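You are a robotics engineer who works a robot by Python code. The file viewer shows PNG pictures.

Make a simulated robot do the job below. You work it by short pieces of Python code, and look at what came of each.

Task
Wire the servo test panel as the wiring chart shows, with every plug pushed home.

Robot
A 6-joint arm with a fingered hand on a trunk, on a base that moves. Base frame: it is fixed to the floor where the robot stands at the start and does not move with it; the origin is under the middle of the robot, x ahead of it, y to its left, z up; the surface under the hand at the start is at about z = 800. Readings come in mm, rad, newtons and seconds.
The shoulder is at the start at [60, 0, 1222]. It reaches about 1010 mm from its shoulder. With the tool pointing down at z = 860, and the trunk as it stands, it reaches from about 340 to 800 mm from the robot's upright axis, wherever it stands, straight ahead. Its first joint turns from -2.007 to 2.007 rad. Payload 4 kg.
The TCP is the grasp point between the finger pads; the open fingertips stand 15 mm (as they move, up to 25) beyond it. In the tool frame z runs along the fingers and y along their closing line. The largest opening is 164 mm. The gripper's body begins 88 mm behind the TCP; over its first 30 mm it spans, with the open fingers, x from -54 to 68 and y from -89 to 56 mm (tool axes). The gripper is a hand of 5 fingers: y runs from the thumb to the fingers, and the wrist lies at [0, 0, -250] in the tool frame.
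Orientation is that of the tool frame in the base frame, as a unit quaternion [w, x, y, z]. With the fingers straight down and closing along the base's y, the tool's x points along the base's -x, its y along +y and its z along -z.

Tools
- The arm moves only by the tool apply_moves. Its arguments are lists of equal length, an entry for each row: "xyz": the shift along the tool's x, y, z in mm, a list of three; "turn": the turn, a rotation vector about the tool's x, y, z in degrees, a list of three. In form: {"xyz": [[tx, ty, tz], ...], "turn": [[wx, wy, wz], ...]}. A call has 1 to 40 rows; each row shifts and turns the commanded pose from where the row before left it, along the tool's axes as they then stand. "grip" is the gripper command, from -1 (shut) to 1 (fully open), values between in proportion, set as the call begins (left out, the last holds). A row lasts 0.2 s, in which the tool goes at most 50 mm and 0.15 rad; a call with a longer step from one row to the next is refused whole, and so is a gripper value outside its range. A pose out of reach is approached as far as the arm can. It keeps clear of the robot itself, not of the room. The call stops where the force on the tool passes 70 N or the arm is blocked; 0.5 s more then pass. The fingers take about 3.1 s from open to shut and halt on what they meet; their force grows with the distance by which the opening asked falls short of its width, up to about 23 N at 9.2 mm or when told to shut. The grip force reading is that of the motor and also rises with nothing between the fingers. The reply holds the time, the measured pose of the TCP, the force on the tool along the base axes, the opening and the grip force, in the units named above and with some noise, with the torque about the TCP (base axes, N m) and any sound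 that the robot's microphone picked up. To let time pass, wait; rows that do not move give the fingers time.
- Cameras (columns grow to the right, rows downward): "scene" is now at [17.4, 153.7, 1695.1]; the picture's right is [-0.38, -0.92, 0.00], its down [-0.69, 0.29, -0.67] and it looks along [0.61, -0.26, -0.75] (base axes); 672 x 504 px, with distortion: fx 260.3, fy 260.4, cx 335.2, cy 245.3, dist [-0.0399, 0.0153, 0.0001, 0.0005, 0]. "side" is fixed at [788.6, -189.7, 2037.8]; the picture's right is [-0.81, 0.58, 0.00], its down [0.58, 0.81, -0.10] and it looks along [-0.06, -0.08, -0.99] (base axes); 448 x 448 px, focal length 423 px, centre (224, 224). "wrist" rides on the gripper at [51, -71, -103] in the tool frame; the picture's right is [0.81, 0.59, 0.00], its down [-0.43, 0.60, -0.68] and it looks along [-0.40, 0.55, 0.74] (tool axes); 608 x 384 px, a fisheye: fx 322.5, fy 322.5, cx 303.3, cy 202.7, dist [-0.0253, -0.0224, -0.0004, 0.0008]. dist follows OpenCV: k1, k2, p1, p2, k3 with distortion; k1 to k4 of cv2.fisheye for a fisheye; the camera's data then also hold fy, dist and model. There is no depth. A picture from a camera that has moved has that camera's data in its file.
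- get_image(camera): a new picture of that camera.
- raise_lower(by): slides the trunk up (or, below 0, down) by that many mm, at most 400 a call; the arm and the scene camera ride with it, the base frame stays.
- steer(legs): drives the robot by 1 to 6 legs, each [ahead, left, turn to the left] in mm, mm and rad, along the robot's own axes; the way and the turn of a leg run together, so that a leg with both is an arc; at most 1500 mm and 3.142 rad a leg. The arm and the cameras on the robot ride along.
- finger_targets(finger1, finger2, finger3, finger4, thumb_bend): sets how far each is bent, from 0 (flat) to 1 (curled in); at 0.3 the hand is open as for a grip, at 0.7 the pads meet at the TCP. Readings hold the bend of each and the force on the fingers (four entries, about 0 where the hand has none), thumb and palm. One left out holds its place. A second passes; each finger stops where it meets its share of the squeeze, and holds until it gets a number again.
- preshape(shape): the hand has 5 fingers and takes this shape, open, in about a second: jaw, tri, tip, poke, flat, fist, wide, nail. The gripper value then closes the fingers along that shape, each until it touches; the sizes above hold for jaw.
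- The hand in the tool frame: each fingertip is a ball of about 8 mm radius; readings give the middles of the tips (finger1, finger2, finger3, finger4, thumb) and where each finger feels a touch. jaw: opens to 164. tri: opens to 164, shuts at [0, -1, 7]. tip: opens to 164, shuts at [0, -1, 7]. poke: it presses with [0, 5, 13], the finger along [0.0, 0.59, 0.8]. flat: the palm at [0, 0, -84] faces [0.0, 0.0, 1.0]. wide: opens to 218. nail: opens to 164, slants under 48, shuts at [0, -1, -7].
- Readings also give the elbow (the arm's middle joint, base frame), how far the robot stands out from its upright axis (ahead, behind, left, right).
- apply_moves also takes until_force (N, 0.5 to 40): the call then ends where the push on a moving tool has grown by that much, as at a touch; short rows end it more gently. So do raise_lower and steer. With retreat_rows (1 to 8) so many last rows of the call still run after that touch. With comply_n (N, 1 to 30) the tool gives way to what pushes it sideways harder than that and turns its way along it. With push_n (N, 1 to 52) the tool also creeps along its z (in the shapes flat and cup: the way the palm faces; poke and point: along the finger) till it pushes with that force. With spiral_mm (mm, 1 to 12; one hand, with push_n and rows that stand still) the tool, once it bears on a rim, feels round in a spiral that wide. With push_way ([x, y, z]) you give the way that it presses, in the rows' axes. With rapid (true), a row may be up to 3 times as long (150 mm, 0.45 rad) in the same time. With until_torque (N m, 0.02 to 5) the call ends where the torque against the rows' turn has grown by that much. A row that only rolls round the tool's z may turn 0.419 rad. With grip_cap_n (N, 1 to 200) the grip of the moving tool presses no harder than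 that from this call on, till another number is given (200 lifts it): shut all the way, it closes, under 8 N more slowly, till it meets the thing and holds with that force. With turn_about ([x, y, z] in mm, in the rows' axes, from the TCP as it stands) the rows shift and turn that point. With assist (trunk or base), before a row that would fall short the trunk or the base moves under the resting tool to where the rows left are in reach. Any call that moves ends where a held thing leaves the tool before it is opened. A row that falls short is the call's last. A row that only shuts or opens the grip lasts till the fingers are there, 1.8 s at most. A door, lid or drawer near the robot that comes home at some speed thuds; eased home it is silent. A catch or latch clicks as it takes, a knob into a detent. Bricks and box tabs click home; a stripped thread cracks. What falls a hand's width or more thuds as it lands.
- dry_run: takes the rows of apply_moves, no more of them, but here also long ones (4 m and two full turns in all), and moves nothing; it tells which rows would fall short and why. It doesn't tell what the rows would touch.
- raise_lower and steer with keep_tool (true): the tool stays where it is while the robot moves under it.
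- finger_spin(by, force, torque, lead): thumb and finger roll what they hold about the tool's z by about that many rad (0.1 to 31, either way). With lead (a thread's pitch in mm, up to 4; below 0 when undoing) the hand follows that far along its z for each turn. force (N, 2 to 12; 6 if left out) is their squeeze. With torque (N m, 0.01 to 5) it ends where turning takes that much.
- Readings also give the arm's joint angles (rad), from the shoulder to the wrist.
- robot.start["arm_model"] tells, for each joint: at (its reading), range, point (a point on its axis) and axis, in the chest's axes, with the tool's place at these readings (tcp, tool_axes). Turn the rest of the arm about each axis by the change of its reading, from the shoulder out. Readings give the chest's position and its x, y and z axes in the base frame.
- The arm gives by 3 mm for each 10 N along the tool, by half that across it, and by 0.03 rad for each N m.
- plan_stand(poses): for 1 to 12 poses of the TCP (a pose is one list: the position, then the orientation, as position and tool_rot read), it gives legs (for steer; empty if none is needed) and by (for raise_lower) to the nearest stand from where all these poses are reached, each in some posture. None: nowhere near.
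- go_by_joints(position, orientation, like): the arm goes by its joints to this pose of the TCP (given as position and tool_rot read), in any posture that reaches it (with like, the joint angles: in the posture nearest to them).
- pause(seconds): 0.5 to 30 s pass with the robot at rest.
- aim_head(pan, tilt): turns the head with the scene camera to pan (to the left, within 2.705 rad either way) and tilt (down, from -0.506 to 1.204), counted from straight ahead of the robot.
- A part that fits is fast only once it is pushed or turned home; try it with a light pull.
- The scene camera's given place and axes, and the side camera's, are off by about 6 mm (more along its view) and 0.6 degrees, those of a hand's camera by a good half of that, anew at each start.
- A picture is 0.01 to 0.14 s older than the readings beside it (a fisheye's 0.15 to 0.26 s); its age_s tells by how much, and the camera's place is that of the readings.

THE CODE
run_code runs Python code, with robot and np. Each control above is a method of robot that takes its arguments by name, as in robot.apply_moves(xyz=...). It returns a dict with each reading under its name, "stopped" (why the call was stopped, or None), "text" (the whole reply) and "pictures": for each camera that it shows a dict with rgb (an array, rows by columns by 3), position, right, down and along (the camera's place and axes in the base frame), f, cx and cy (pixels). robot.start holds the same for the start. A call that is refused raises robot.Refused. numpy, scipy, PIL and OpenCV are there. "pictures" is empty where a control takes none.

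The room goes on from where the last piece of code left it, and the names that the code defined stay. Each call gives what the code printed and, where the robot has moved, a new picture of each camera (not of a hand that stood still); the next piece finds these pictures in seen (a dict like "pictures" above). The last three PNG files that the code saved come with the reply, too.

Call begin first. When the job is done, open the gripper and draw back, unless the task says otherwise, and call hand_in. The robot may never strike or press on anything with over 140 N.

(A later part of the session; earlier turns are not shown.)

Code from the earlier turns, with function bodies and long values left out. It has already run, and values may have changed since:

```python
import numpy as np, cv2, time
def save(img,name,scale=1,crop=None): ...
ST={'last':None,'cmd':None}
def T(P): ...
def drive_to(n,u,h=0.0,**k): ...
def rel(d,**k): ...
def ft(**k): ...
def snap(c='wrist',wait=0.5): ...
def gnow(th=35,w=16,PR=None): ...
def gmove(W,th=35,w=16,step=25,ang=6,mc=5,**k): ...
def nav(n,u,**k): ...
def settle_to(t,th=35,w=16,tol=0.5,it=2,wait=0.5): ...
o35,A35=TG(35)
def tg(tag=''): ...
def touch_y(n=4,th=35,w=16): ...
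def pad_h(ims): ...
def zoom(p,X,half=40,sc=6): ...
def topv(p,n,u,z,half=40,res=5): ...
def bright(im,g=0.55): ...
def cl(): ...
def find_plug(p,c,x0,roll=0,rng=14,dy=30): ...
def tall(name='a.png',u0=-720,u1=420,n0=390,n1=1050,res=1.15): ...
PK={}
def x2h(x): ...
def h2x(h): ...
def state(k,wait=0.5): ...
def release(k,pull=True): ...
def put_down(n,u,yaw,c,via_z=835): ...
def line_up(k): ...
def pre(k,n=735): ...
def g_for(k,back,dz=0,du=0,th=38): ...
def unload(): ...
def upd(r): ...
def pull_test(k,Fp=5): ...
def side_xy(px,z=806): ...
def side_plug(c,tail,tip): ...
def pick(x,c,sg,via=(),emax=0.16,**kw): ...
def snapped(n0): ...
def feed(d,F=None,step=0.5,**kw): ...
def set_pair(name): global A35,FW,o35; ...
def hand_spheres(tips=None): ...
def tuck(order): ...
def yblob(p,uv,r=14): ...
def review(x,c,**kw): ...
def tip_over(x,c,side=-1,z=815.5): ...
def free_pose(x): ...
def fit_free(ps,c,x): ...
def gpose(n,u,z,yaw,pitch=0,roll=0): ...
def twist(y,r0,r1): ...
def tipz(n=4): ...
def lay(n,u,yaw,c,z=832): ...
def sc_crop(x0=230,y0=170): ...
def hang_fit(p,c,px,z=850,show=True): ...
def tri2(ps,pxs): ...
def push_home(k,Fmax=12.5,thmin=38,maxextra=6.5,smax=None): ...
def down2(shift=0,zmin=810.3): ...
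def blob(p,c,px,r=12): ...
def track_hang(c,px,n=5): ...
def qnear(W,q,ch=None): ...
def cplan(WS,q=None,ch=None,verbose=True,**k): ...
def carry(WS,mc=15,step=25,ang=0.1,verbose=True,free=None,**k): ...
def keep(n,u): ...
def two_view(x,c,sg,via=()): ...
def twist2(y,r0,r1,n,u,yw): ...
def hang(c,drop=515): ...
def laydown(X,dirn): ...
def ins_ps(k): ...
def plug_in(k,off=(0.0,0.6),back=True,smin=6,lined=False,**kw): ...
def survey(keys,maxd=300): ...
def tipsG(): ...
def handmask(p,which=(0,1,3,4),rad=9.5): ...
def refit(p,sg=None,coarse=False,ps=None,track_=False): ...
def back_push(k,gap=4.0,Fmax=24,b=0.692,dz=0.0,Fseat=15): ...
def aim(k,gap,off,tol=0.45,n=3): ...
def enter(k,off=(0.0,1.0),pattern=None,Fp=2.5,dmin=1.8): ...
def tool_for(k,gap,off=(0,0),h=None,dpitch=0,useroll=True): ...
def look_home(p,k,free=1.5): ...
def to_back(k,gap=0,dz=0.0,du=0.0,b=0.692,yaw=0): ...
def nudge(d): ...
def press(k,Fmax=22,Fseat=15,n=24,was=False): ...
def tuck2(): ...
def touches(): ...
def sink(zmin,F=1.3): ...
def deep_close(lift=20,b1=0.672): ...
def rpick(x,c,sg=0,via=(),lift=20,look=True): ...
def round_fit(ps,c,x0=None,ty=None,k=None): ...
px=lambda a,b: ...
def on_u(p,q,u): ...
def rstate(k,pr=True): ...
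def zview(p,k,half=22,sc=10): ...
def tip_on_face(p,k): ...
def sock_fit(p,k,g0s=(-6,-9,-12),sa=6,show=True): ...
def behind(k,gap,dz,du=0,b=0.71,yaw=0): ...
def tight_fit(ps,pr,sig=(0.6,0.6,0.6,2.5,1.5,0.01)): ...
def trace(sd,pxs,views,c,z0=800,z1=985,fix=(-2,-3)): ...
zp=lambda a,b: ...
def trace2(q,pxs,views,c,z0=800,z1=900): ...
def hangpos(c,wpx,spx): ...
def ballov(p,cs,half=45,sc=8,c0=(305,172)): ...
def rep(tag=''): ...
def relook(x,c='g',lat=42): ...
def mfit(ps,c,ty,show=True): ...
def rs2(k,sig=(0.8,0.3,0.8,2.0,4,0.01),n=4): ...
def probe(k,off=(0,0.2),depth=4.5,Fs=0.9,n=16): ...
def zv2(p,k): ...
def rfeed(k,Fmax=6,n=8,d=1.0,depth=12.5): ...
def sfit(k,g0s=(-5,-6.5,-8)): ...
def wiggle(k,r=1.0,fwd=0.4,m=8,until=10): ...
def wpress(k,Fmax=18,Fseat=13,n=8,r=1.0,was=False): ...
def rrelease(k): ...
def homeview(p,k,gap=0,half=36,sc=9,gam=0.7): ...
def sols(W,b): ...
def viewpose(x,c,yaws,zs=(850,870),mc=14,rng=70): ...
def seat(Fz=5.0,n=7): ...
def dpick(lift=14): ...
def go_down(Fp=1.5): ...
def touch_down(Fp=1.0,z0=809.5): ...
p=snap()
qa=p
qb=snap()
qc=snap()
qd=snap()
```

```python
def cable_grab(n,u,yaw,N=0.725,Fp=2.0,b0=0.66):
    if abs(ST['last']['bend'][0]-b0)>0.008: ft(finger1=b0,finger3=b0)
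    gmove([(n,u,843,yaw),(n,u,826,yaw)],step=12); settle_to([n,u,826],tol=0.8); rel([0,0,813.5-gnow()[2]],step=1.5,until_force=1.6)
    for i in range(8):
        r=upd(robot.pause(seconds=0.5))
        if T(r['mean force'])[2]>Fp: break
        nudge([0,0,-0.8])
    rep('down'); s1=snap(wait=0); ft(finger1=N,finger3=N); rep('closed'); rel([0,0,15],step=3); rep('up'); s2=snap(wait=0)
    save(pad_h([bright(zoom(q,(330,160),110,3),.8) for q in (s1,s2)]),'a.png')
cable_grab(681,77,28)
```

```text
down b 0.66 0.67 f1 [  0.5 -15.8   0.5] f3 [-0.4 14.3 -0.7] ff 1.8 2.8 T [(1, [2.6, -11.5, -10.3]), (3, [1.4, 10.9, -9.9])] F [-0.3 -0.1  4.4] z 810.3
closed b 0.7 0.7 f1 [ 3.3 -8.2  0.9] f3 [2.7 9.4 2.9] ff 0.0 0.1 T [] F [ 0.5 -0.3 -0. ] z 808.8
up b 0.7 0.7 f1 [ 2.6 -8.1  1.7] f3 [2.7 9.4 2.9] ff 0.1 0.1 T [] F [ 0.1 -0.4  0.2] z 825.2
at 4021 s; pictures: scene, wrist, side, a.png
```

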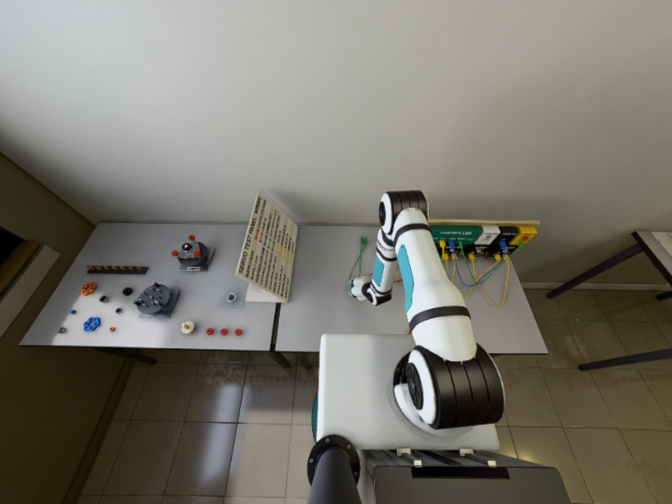

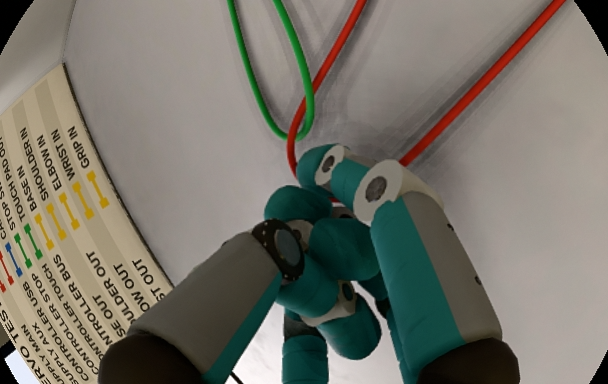

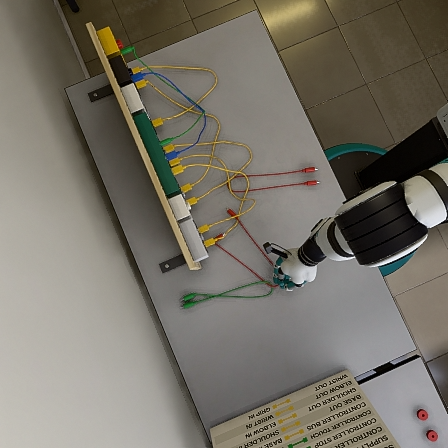

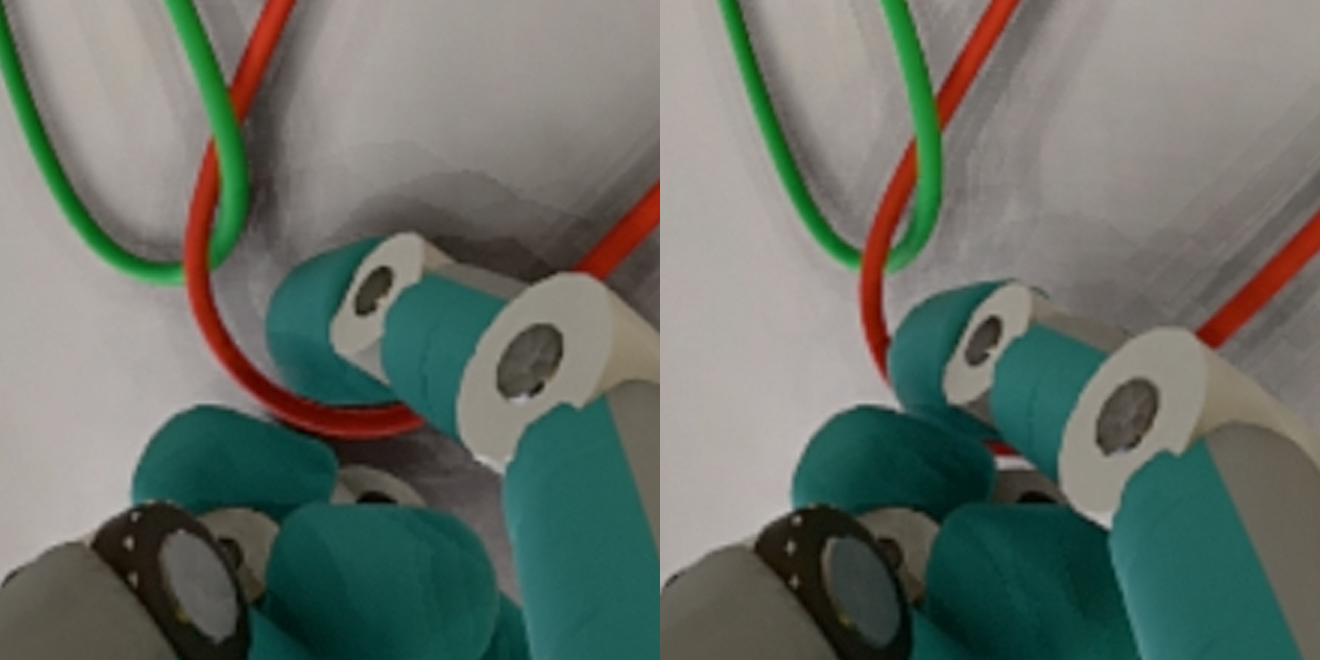

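```python
ft(finger1=0.718,finger3=0.718); rep()
gmove([(650,115,828,10)],step=6,until_force=2.5); rep(); keep(50,130); tall('a.png',u0=-300,u1=400,res=1.2)
```

```text
b 0.7 0.7 f1 [ 2.4 -8.3  1.3] f3 [2.2 7.7 2.2] ff 0.0 0.0 T [] F [-0.1  0.4  0. ] z 825.2
 b 0.7 0.7 f1 [ 2.4 -8.3  1.3] f3 [2.2 7.7 2.2] ff 0.0 0.1 T [] F [ 0.1 -0.1 -0.1] z 827.6
base (array([ 52.27, 128.66]), np.float64(0.0012146562436036734)) None
None [653.25 117.62 827.04  10.16   0.04  -0.32] [0.089, 1.475, 0.0, 1.644, -0.265, -0.59, -2.512]
at 4030 s; pictures: scene, wrist, side, a.png
```

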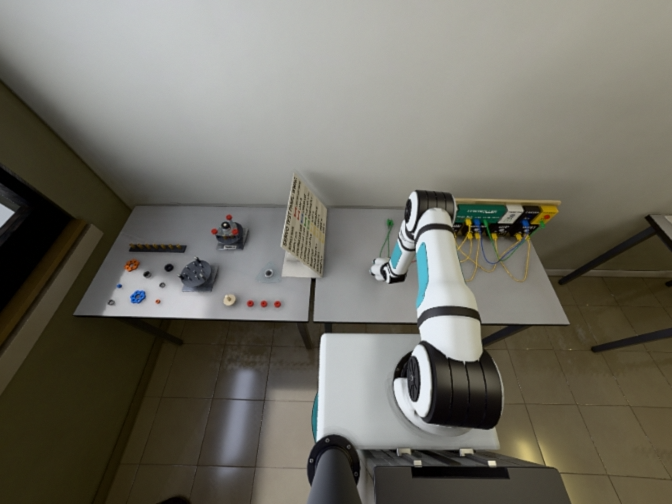

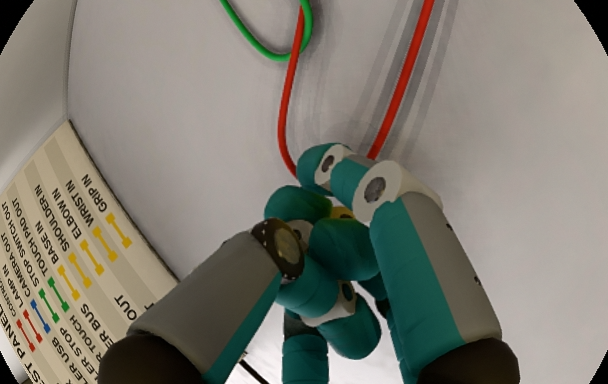

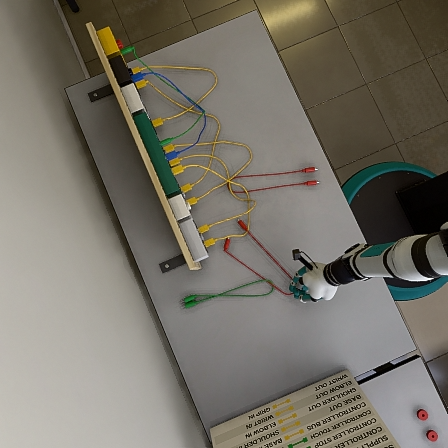

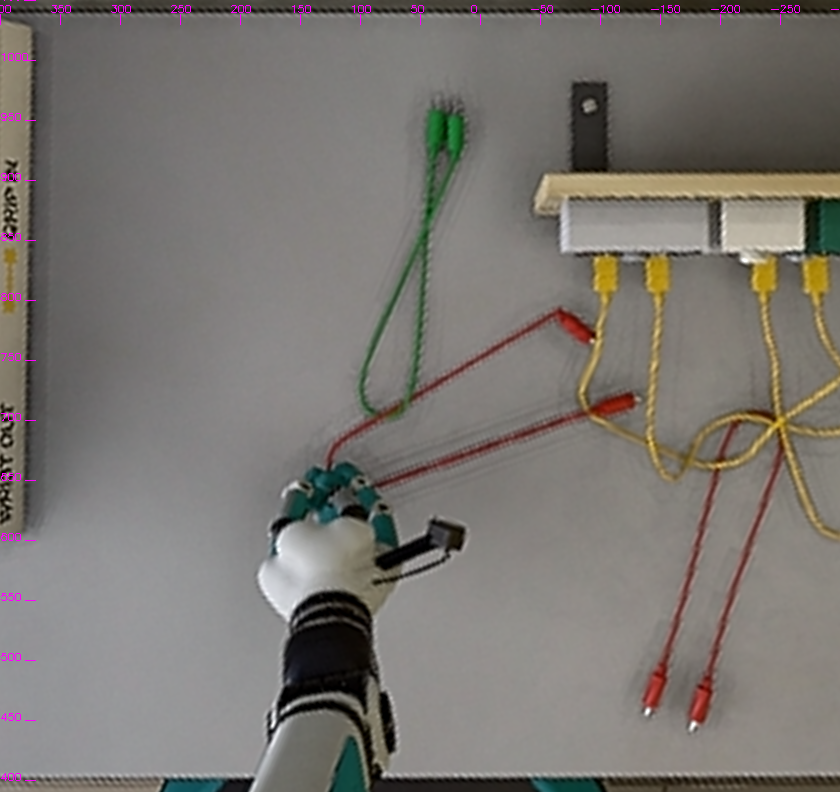

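```python
r=gmove([(590,195,832,0)],step=5,until_force=2.5); print(r['stopped']); rep(); keep(0,200); tall('a.png',u0=-300,u1=400,res=1.2)
```

```text
None
 b 0.7 0.7 f1 [ 2.4 -8.3  1.3] f3 [2.2 7.7 2.2] ff 0.1 0.1 T [] F [ 0.3 -0.6  0. ] z 833.6
base (array([  2.59, 196.99]), np.float64(0.001214534677689283)) None
None [591.73 192.55 833.14   0.12   0.36   0.18] [0.014, 1.452, 0.0, 1.702, -0.019, -0.62, -2.508]
at 4038 s; pictures: scene, wrist, side, a.png
```

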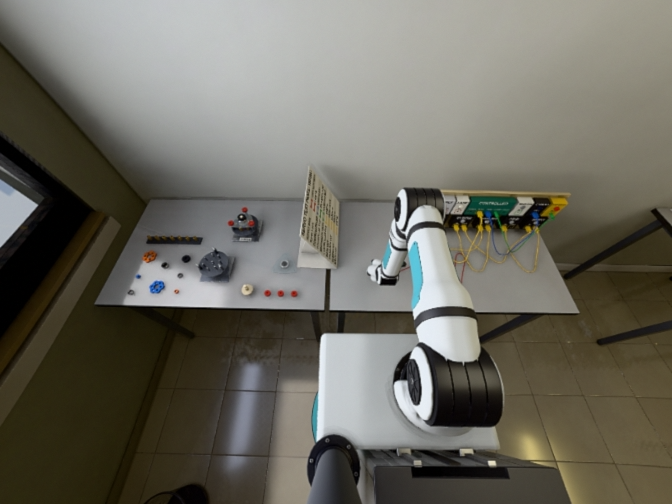

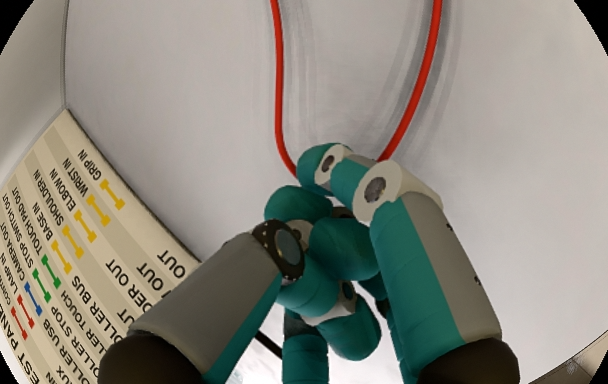

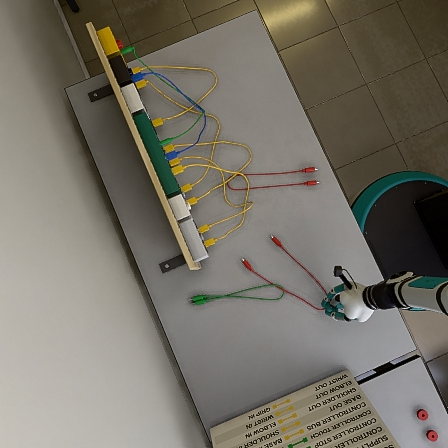

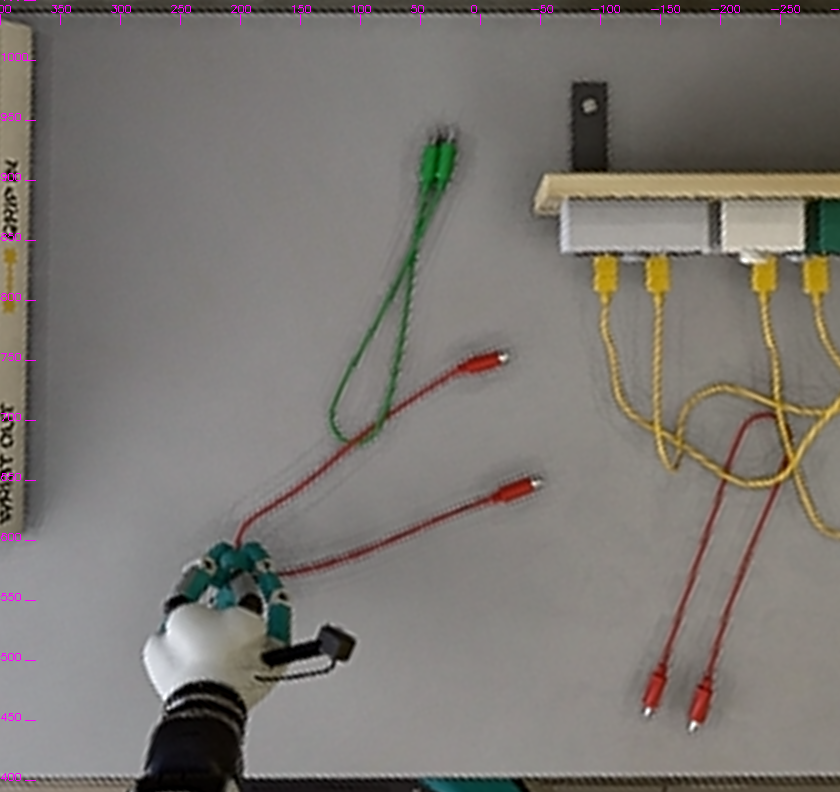

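```python
keep(-50,260); r=gmove([(480,310,835,0)],step=5,until_force=2.5); print(r['stopped']); rep(); tall('a.png',u0=-300,u1=420,res=1.2)
```

```text
base (array([-50.09, 262.63]), np.float64(0.0010963344067617398)) None
None [591.93 194.82 833.1    0.13   0.35   0.2 ] [0.155, 1.478, 0.0, 1.531, -0.199, -0.476, -2.463]
None
 b 0.7 0.7 f1 [ 2.4 -8.3  1.3] f3 [2.2 7.7 2.2] ff 0.0 0.0 T [] F [ 0.3  0.2 -0.3] z 834.2
at 4048 s; pictures: scene, wrist, side, a.png
```

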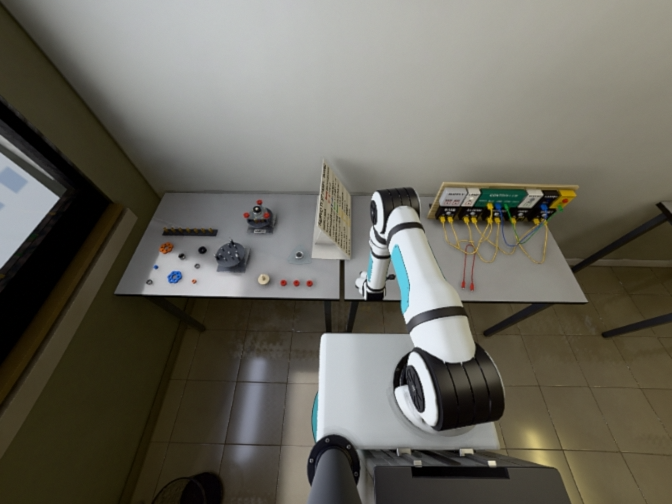

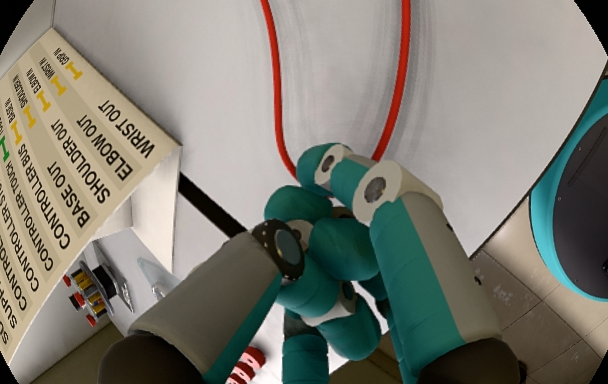

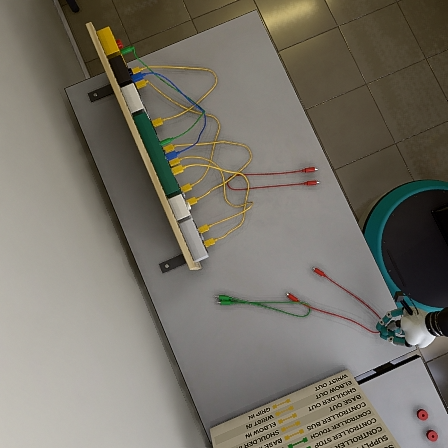

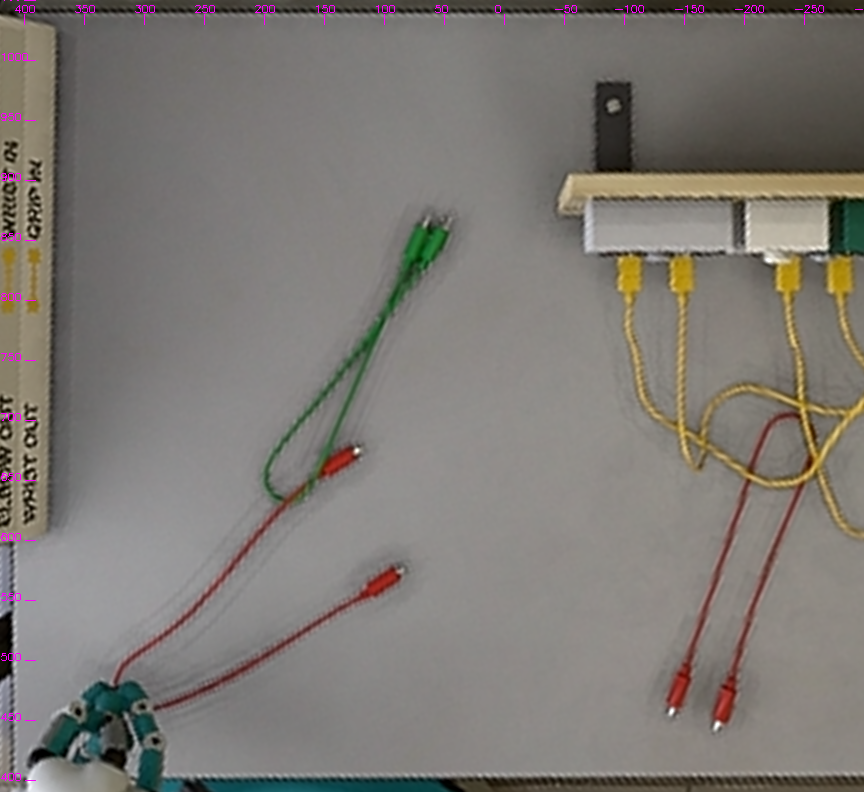

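```python
r=gmove([(490,305,900,0),(500,295,970,0)],step=6,until_force=2.5); print(r['stopped']); rep(); tall('a.png',u0=-100,u1=420,res=1.3)
```

```text
None
 b 0.7 0.7 f1 [ 2.4 -8.3  1.3] f3 [2.2 7.7 2.2] ff 0.0 0.0 T [] F [-0.4  0.2 -0.4] z 967.6
at 4054 s; pictures: scene, wrist, side, a.png
```

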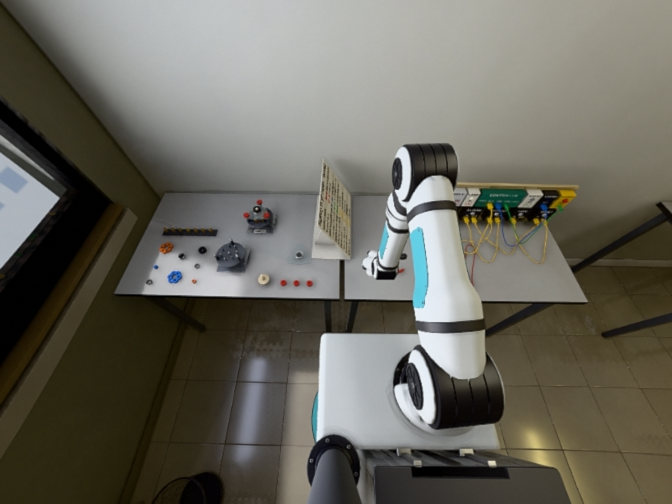

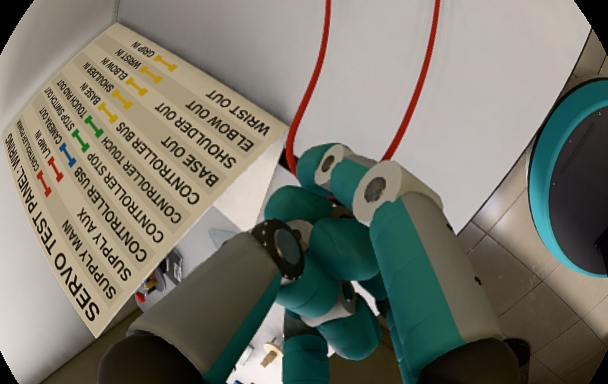

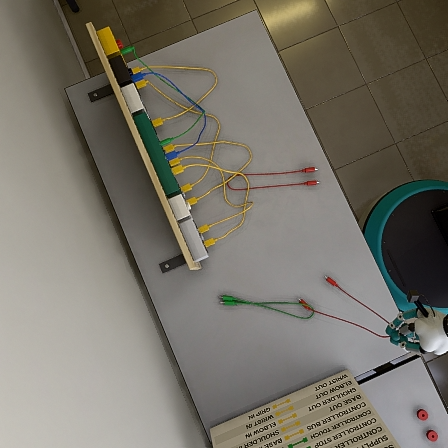

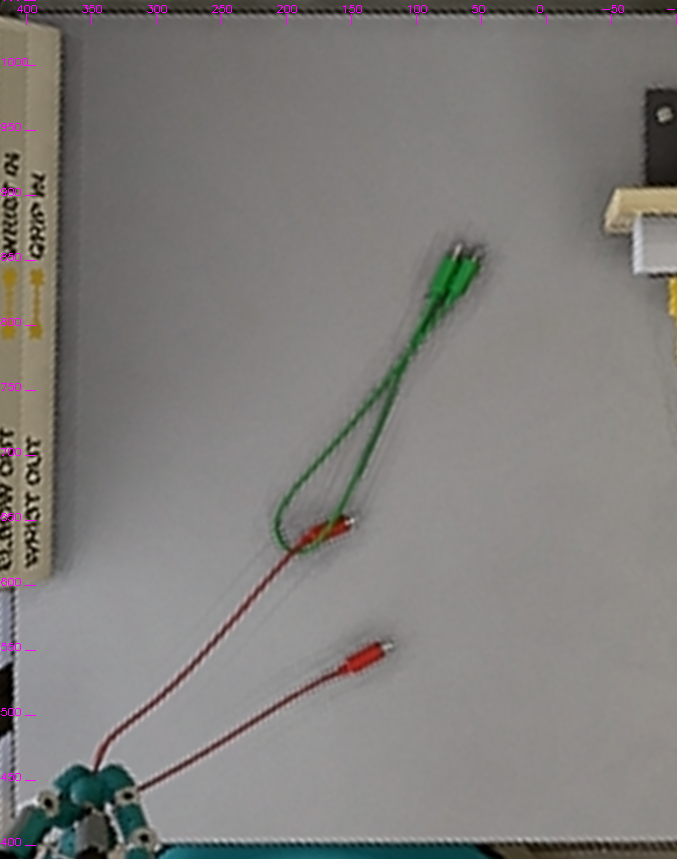

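```python
keep(-100,260); r=gmove([(505,295,1020,0)],step=5,until_force=2.5); print(r['stopped']); rep(); tall('a.png',u0=-100,u1=420,res=1.3)
```

```text
base (array([-101.01,  261.16]), np.float64(0.0009976546864016445)) None
None [497.73 294.98 967.68   0.13   0.17   0.1 ] [-0.084, 1.079, 0.0, 1.988, 0.087, -0.536, -2.519]
None
 b 0.7 0.7 f1 [ 2.4 -8.3  1.3] f3 [2.3 7.2 2.6] ff 0.0 0.0 T [] F [ 0.2  0.3 -0.6] z 1019.4
at 4059 s; pictures: scene, wrist, side, a.png
```

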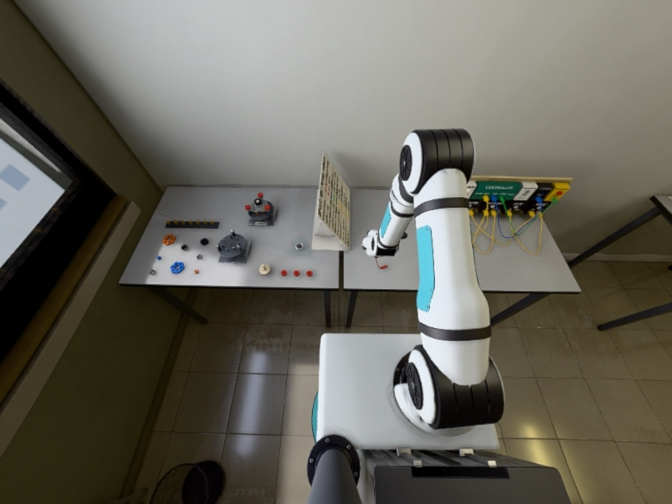

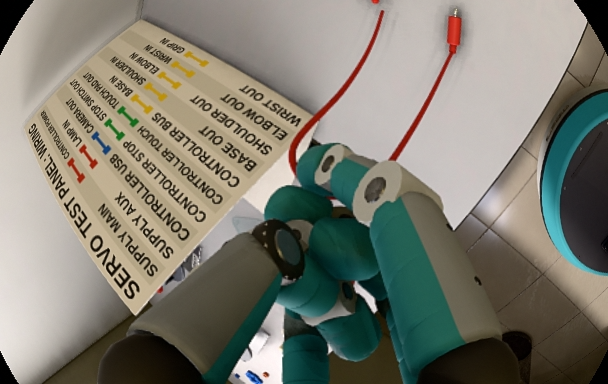

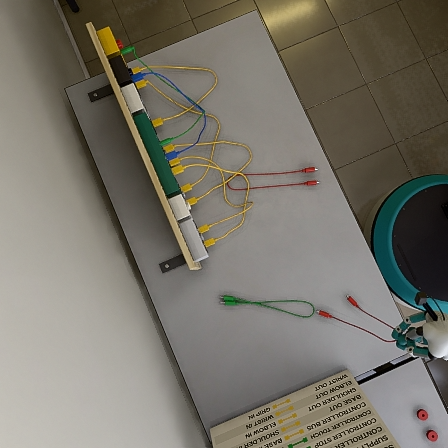

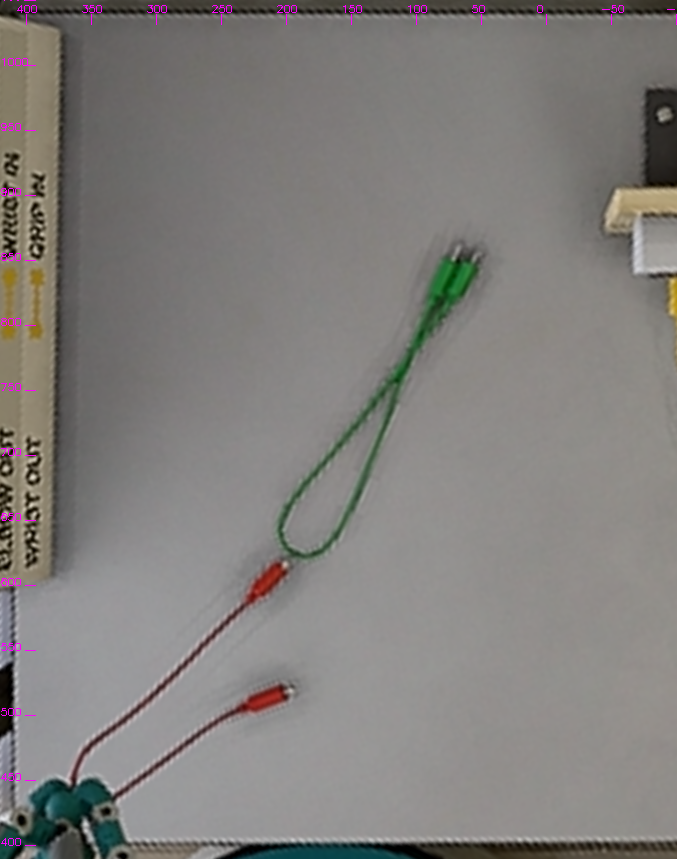

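```python
gmove([(520,260,1060,0),(510,230,1105,0)],step=6); upd(robot.pause(seconds=1)); keep(-100,130); gmove([(500,40,1105,0)],step=8); keep(-100,60); upd(robot.pause(seconds=2)); print(gnow())
```

```text
base (array([-100.77,  132.26]), np.float64(0.0009005462310474333)) None
None [ 509.86  230.91 1104.69   -0.02   -0.06   -0.14] [-0.239, 0.712, 0.0, 2.121, 0.457, -0.321, -2.752]
base (array([-99.26,  59.67]), np.float64(-0.0023745782992147246)) None
None [ 501.66   39.04 1103.89   -0.26   -0.09   -0.18] [0.047, 0.689, 0.0, 2.185, -0.07, -0.347, -2.487]
[ 500.47   41.45 1104.7    -0.25   -0.11   -0.19]
at 4078 s; pictures: scene, wrist, side
```

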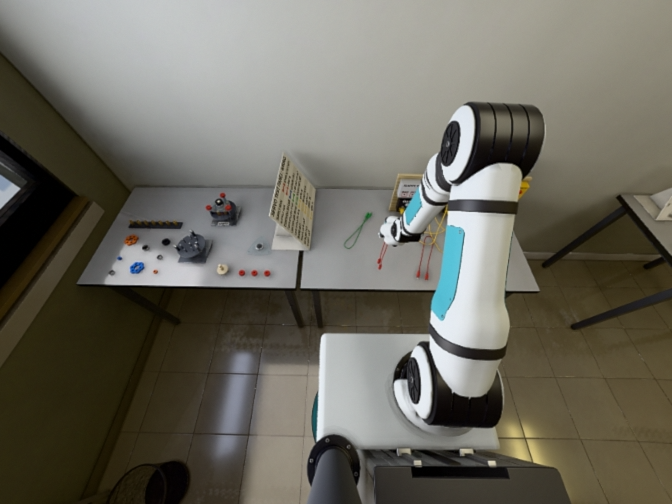

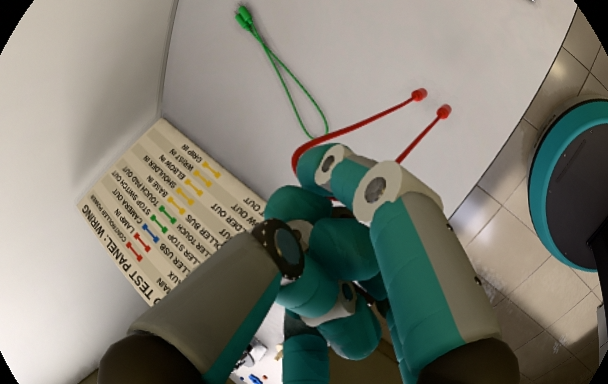

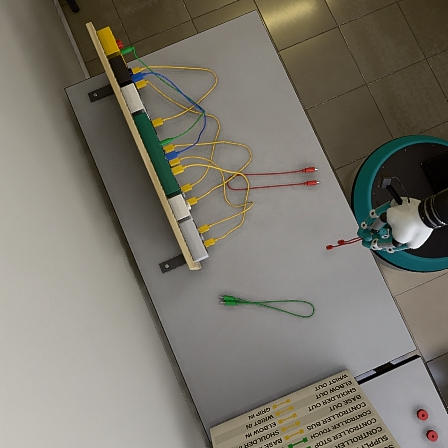

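```python
Xa=hangpos('r',(420,95),(329,247)); Xb=hangpos('r',(444,111),(341,242))
zt=gnow()[2]-(max(Xa[2],Xb[2])-22-800); print(zt)
gmove([(570,-10,1105,0)],step=6); upd(robot.pause(seconds=1.5)); gmove([(570,-10,zt,0)],step=4); upd(robot.pause(seconds=1))
gmove([(563,30,zt-5,0),(555,75,zt-22,0),(545,125,zt-60,0),(535,170,zt-120,0),(527,205,zt-190,0),(523,225,840,0)],step=5); tall('a.png',u0=-300,u1=420,res=1.2)
```

```text
hang [519.53  45.51 853.5 ] G [ 500.47   41.45 1104.7    -0.25]
hang [485.09  45.34 860.45] G [ 500.47   41.45 1104.7    -0.25]
1066.2533144790593
at 4103 s; pictures: scene, wrist, side, a.png
```

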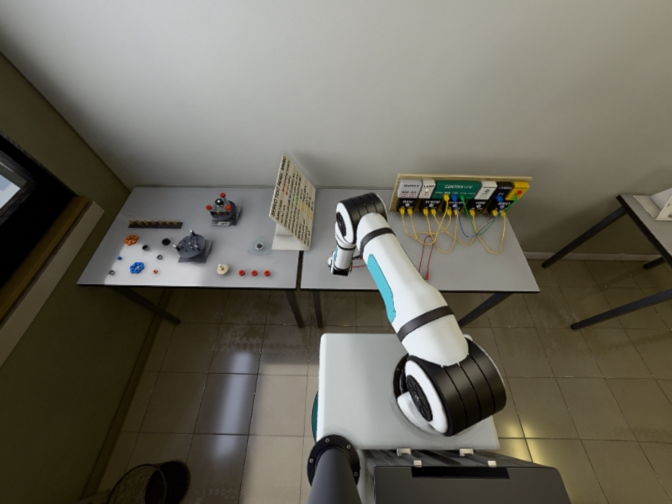

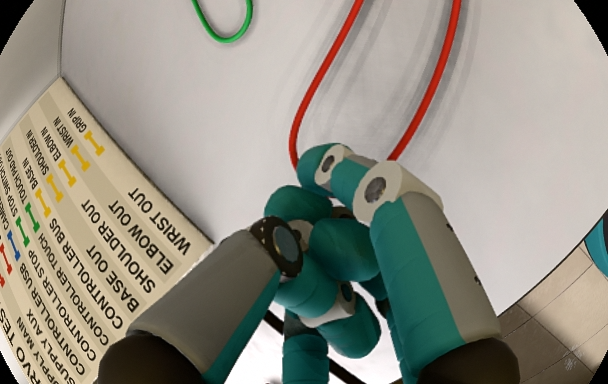

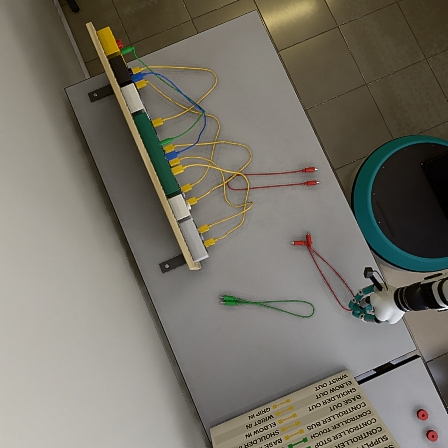

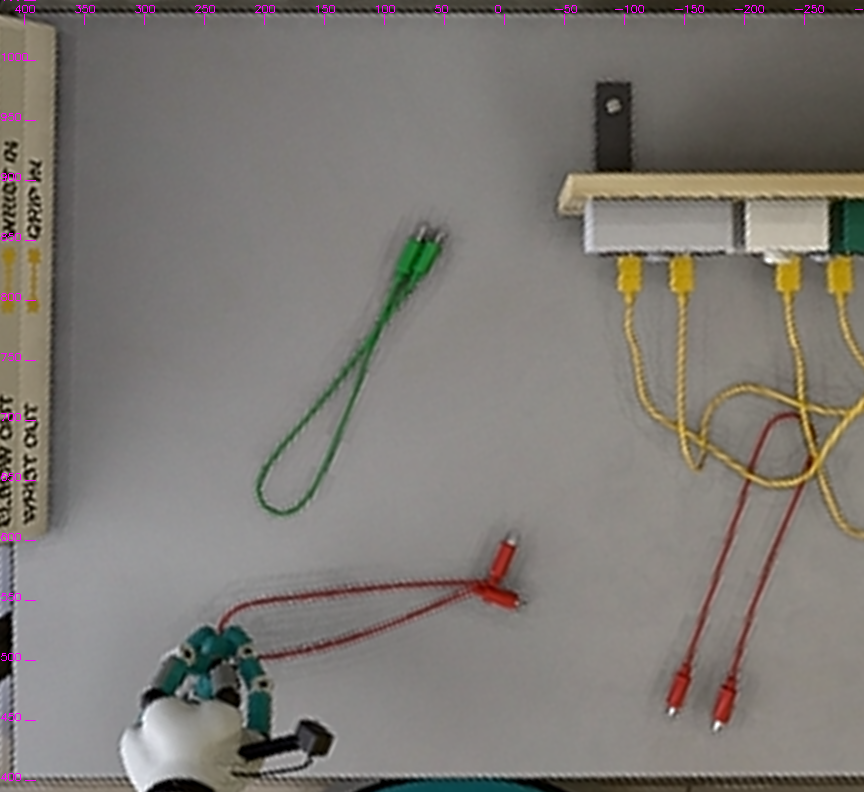

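```python
gmove([(523,228,815,0)],step=5); ft(finger1=0.655,finger3=0.655); rel([0,0,50],step=6); keep(20,20); gmove([(560,60,860,-20),(580,45,845,-25)]); p=snap()
x1=side_plug('r',(305,243),(290,243)); x2=side_plug('r',(310,246),(307,231))
save(pad_h([topv(p,570,0,806,half=60,res=5),bright(zoom(p,(570,0,806),70,4),.8)]),'a.png')
```

```text
base (array([21.43, 21.76]), np.float64(-0.0014548309470998888)) None
None [523.8  230.24 864.2   -0.18   0.2    0.12] [-0.609, 1.361, 0.0, 1.843, 0.557, -0.661, -2.447]
side fit [593.87  -6.91 -21.32] 0.26
side fit [ 549.06    8.17 -196.47] 0.29
at 4114 s; pictures: scene, wrist, side, a.png
```

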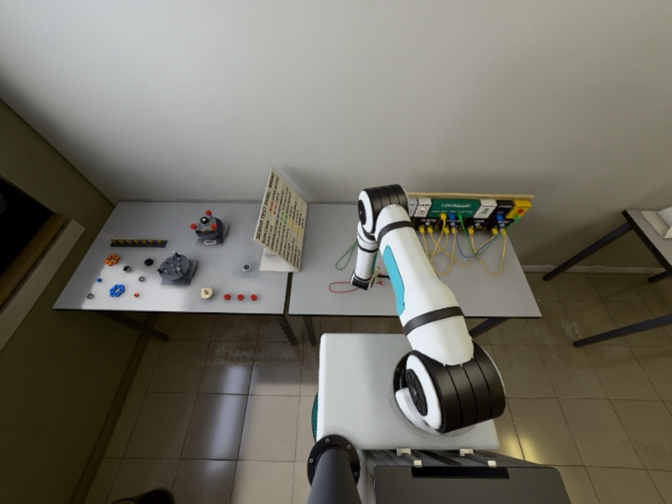

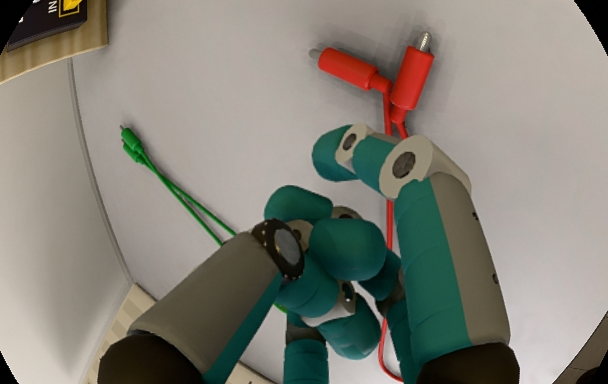

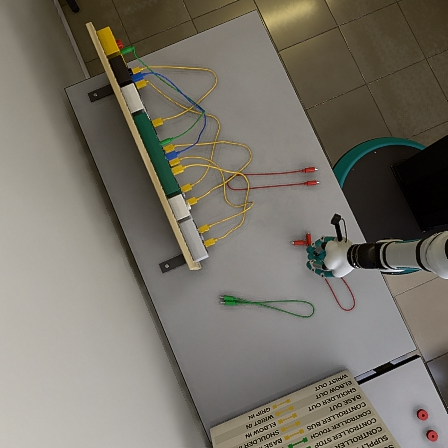

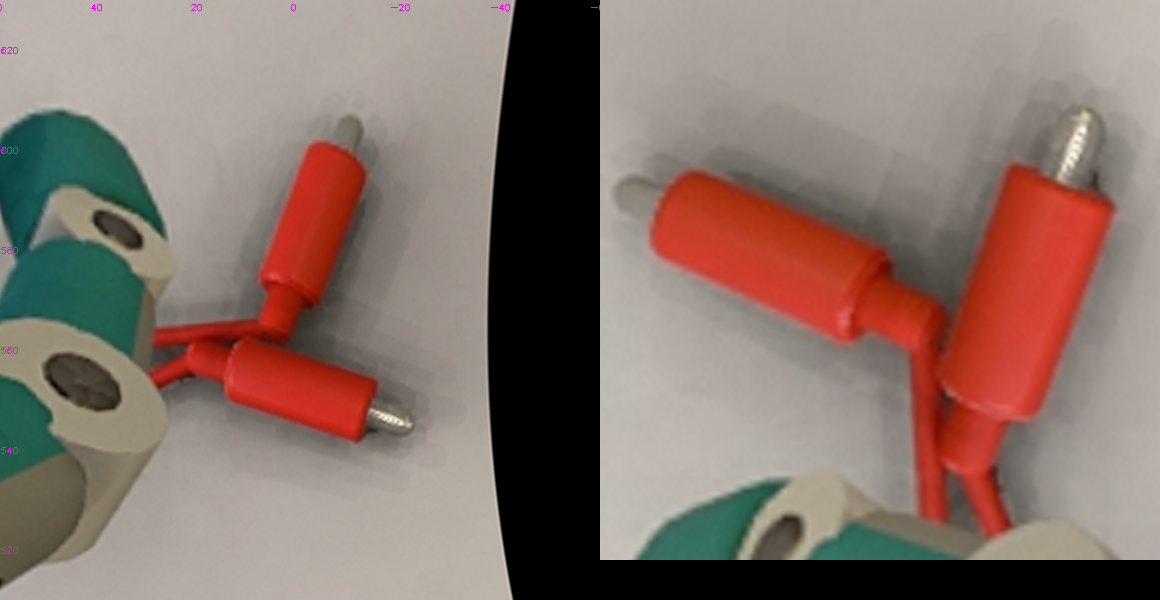

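```python
x,e=find_plug(p,'r',np.array([599,-9,-19.]),rng=4,dy=5); print(x,e)
x=np.array([599,-9,-19.]) if abs(x[2]+19)>6 or np.hypot(x[0]-599,x[1]+9)>3 else x
PK.update(x=x,c='r',roll=0,p=p); go_down(); ft(finger1=0.8,finger3=0.8); rep('closed'); touch_down(z0=gnow()[2]); ft(finger1=0.8,finger3=0.8); rep('closed2'); rel([0,0,3],step=1); rel([0,0,14],step=4); rep('up')
for i in range(3):
    rel([15,0,0]); rel([-15,0,0]); rel([0,15,0]); rel([0,-15,0]); rep('shake')
    drive_to(20+30*(i%2==0),20+30*(i%2==0),keep_tool=True); rep('base')
    if len(touches())<2: break
```

```text
[596.7   -7.46 -20.73] 0.058434459160421996
down b 0.65 0.65 f1 [  1.  -16.2  -0.3] f3 [ 0.2 17.   0.5] ff 2.8 1.8 T [(1, [2.1, -14.5, -9.9]), (3, [2.0, 14.7, -9.7])] F [-0.3 -0.4  5. ] z 809.8
   off [ 0.3 -1. ]
closed b 0.69 0.69 f1 [  1.2 -11.6   2.6] f3 [ 0.6 12.3  2.2] ff 3.5 3.1 T [(1, [1.5, -5.6, -0.1]), (3, [0.6, 7.6, -0.5])] F [ 0.2  0.1 -0.1] z 809.2
touch b 0.69 0.69 f1 [  1.2 -11.6   2.6] f3 [ 2.2 12.2  2.8] ff 4.2 3.7 T [(1, [1.3, -6.4, 2.1]), (3, [1.1, 6.3, -0.1])] F [ 0.5 -0.2  0.9] z 808.0
closed2 b 0.7 0.69 f1 [  0.5 -11.6   4.2] f3 [ 2.5 11.5  2.4] ff 5.9 5.7 T [(1, [1.6, -5.3, 1.5]), (3, [2.4, 5.6, 0.5])] F [-0.1  0.1  0.1] z 807.6
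up b 0.7 0.69 f1 [  0.5 -11.6   4.2] f3 [ 2.5 11.5  2.4] ff 5.8 5.6 T [(1, [2.2, -5.4, 2.1]), (3, [1.5, 6.2, 1.4])] F [-0.   0.5  0.2] z 824.2
shake b 0.7 0.69 f1 [  0.5 -11.6   4.2] f3 [ 2.5 11.5  2.4] ff 5.6 5.7 T [(1, [1.6, -5.7, 1.9]), (3, [3.0, 5.2, 1.1])] F [-0.4 -0.   0. ] z 824.1
base (array([51.04, 47.31]), np.float64(0.00039075795170637195)) None
base b 0.7 0.69 f1 [  0.5 -11.6   4.2] f3 [ 2.5 11.5  2.4] ff 5.7 5.7 T [(1, [1.6, -4.8, 0.9]), (3, [1.9, 5.7, 0.7])] F [-0.2  0.   0. ] z 824.5
shake b 0.7 0.69 f1 [  1.5 -10.    4.3] f3 [ 2.5 11.5  2.4] ff 5.6 5.6 T [(1, [2.8, -5.3, 0.9]), (3, [1.8, 5.9, 0.8])] F [ 0.1 -0.3  0.1] z 825.1
base (array([20.41, 21.74]), np.float64(0.0004876165495996676)) None
base b 0.7 0.69 f1 [  1.5 -10.    4.3] f3 [ 2.5 11.5  2.4] ff 5.5 5.5 T [(1, [2.0, -5.7, 0.3]), (3, [2.2, 5.5, 0.7])] F [ 0.3 -0.1  0. ] z 824.3
shake b 0.7 0.69 f1 [  1.5 -10.    4.3] f3 [ 2.5 11.5  2.4] ff 5.4 5.6 T [(1, [1.6, -5.6, 1.0]), (3, [1.9, 6.0, 0.5])] F [ 0.1  0.3 -0. ] z 824.4
base (array([49.58, 51.29]), np.float64(0.0004873215517232077)) None
base b 0.7 0.7 f1 [  1.5 -10.    4.3] f3 [ 2.5 11.5  2.4] ff 5.3 5.6 T [(1, [2.6, -5.2, 1.4]), (3, [1.9, 5.5, 0.8])] F [-0.1 -0.2  0.5] z 824.4
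at 4148 s; pictures: scene, wrist, side
```

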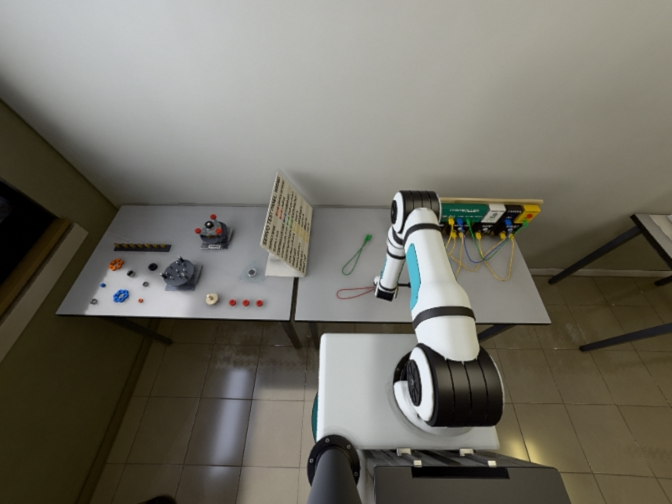

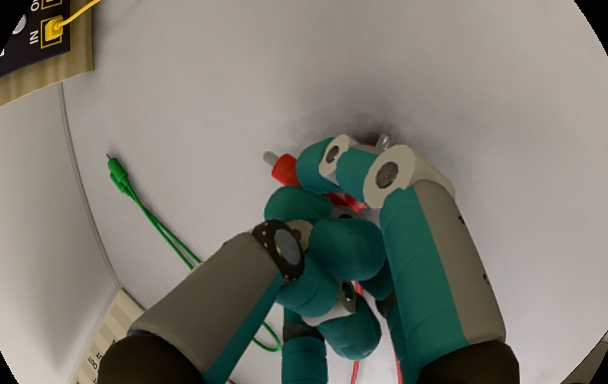

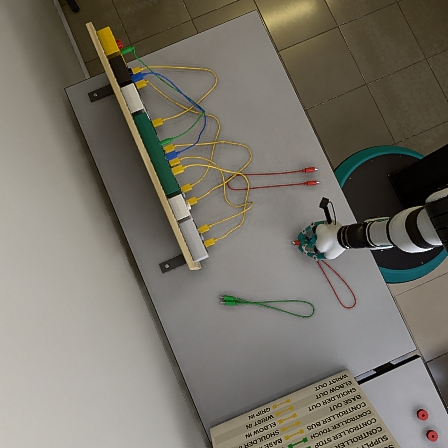

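```python
for i in range(14):
    upd(robot.pause(seconds=8)); ty=touch_y(3); r=ST['last']; t=(np.array(r['fingertips'])-o35)@A35
    print('%.0f'%r['time'],'f1',t[0].round(1),'f3',t[2].round(1),'ff',r['finger forces'][0],r['finger forces'][2],None if ty is None else ty.round(1).tolist())
    if ty is None: break
```

```text
4157 f1 [  1.5 -10.    4.3] f3 [ 2.5 11.5  2.4] ff 5.3 5.5 [[2.2, -5.8, 0.9], [2.3, 5.9, 1.1]]
4166 f1 [  1.5 -10.    4.3] f3 [ 2.5 11.5  2.4] ff 5.3 5.6 [[2.0, -5.5, 1.0], [2.0, 6.2, 0.4]]
4175 f1 [  1.5 -10.    4.3] f3 [ 2.5 11.5  2.4] ff 5.3 5.4 [[2.3, -5.4, 0.5], [2.4, 6.1, 0.9]]
4184 f1 [  1.5 -10.    4.3] f3 [ 2.5 11.5  2.4] ff 5.3 5.4 [[2.6, -5.7, 1.1], [1.9, 6.0, 0.6]]
4193 f1 [  1.5 -10.    4.3] f3 [ 2.5 11.5  2.4] ff 5.3 5.3 [[2.0, -4.9, 0.8], [2.2, 6.0, 0.8]]
4202 f1 [  1.5 -10.    4.3] f3 [ 2.5 11.5  2.4] ff 5.3 5.5 [[2.4, -5.1, 1.2], [1.9, 6.2, 0.8]]
4211 f1 [  1.5 -10.    4.3] f3 [ 2.5 11.5  2.4] ff 5.2 5.4 [[2.9, -5.7, 0.9], [2.1, 5.8, 0.8]]
4220 f1 [  1.5 -10.    4.3] f3 [ 2.5 11.5  2.4] ff 5.4 5.4 [[2.0, -5.4, 1.5], [2.1, 6.0, 0.9]]
4229 f1 [  1.5 -10.    4.3] f3 [ 2.5 11.5  2.4] ff 5.2 5.4 [[2.5, -5.7, 1.0], [1.8, 5.6, 1.1]]
4238 f1 [  1.5 -10.    4.3] f3 [ 2.5 11.5  2.4] ff 5.3 5.4 [[2.3, -5.3, 0.7], [2.4, 5.7, 0.7]]
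4247 f1 [  1.5 -10.    4.3] f3 [ 2.5 11.5  2.4] ff 5.3 5.5 [[2.3, -5.3, 1.2], [1.9, 5.9, 0.9]]
4256 f1 [  1.5 -10.    4.3] f3 [ 2.5 11.5  2.4] ff 5.3 5.4 [[2.3, -5.3, 1.1], [1.9, 6.0, 1.2]]
4265 f1 [  1.5 -10.    4.3] f3 [ 2.5 11.5  2.4] ff 5.3 5.4 [[2.7, -5.2, 1.0], [1.9, 5.8, 0.6]]
4274 f1 [  1.5 -10.    4.3] f3 [ 2.5 11.5  2.4] ff 5.2 5.3 [[2.1, -5.5, 0.8], [2.1, 6.1, 0.7]]
at 4274 s; pictures: scene, wrist, side
```

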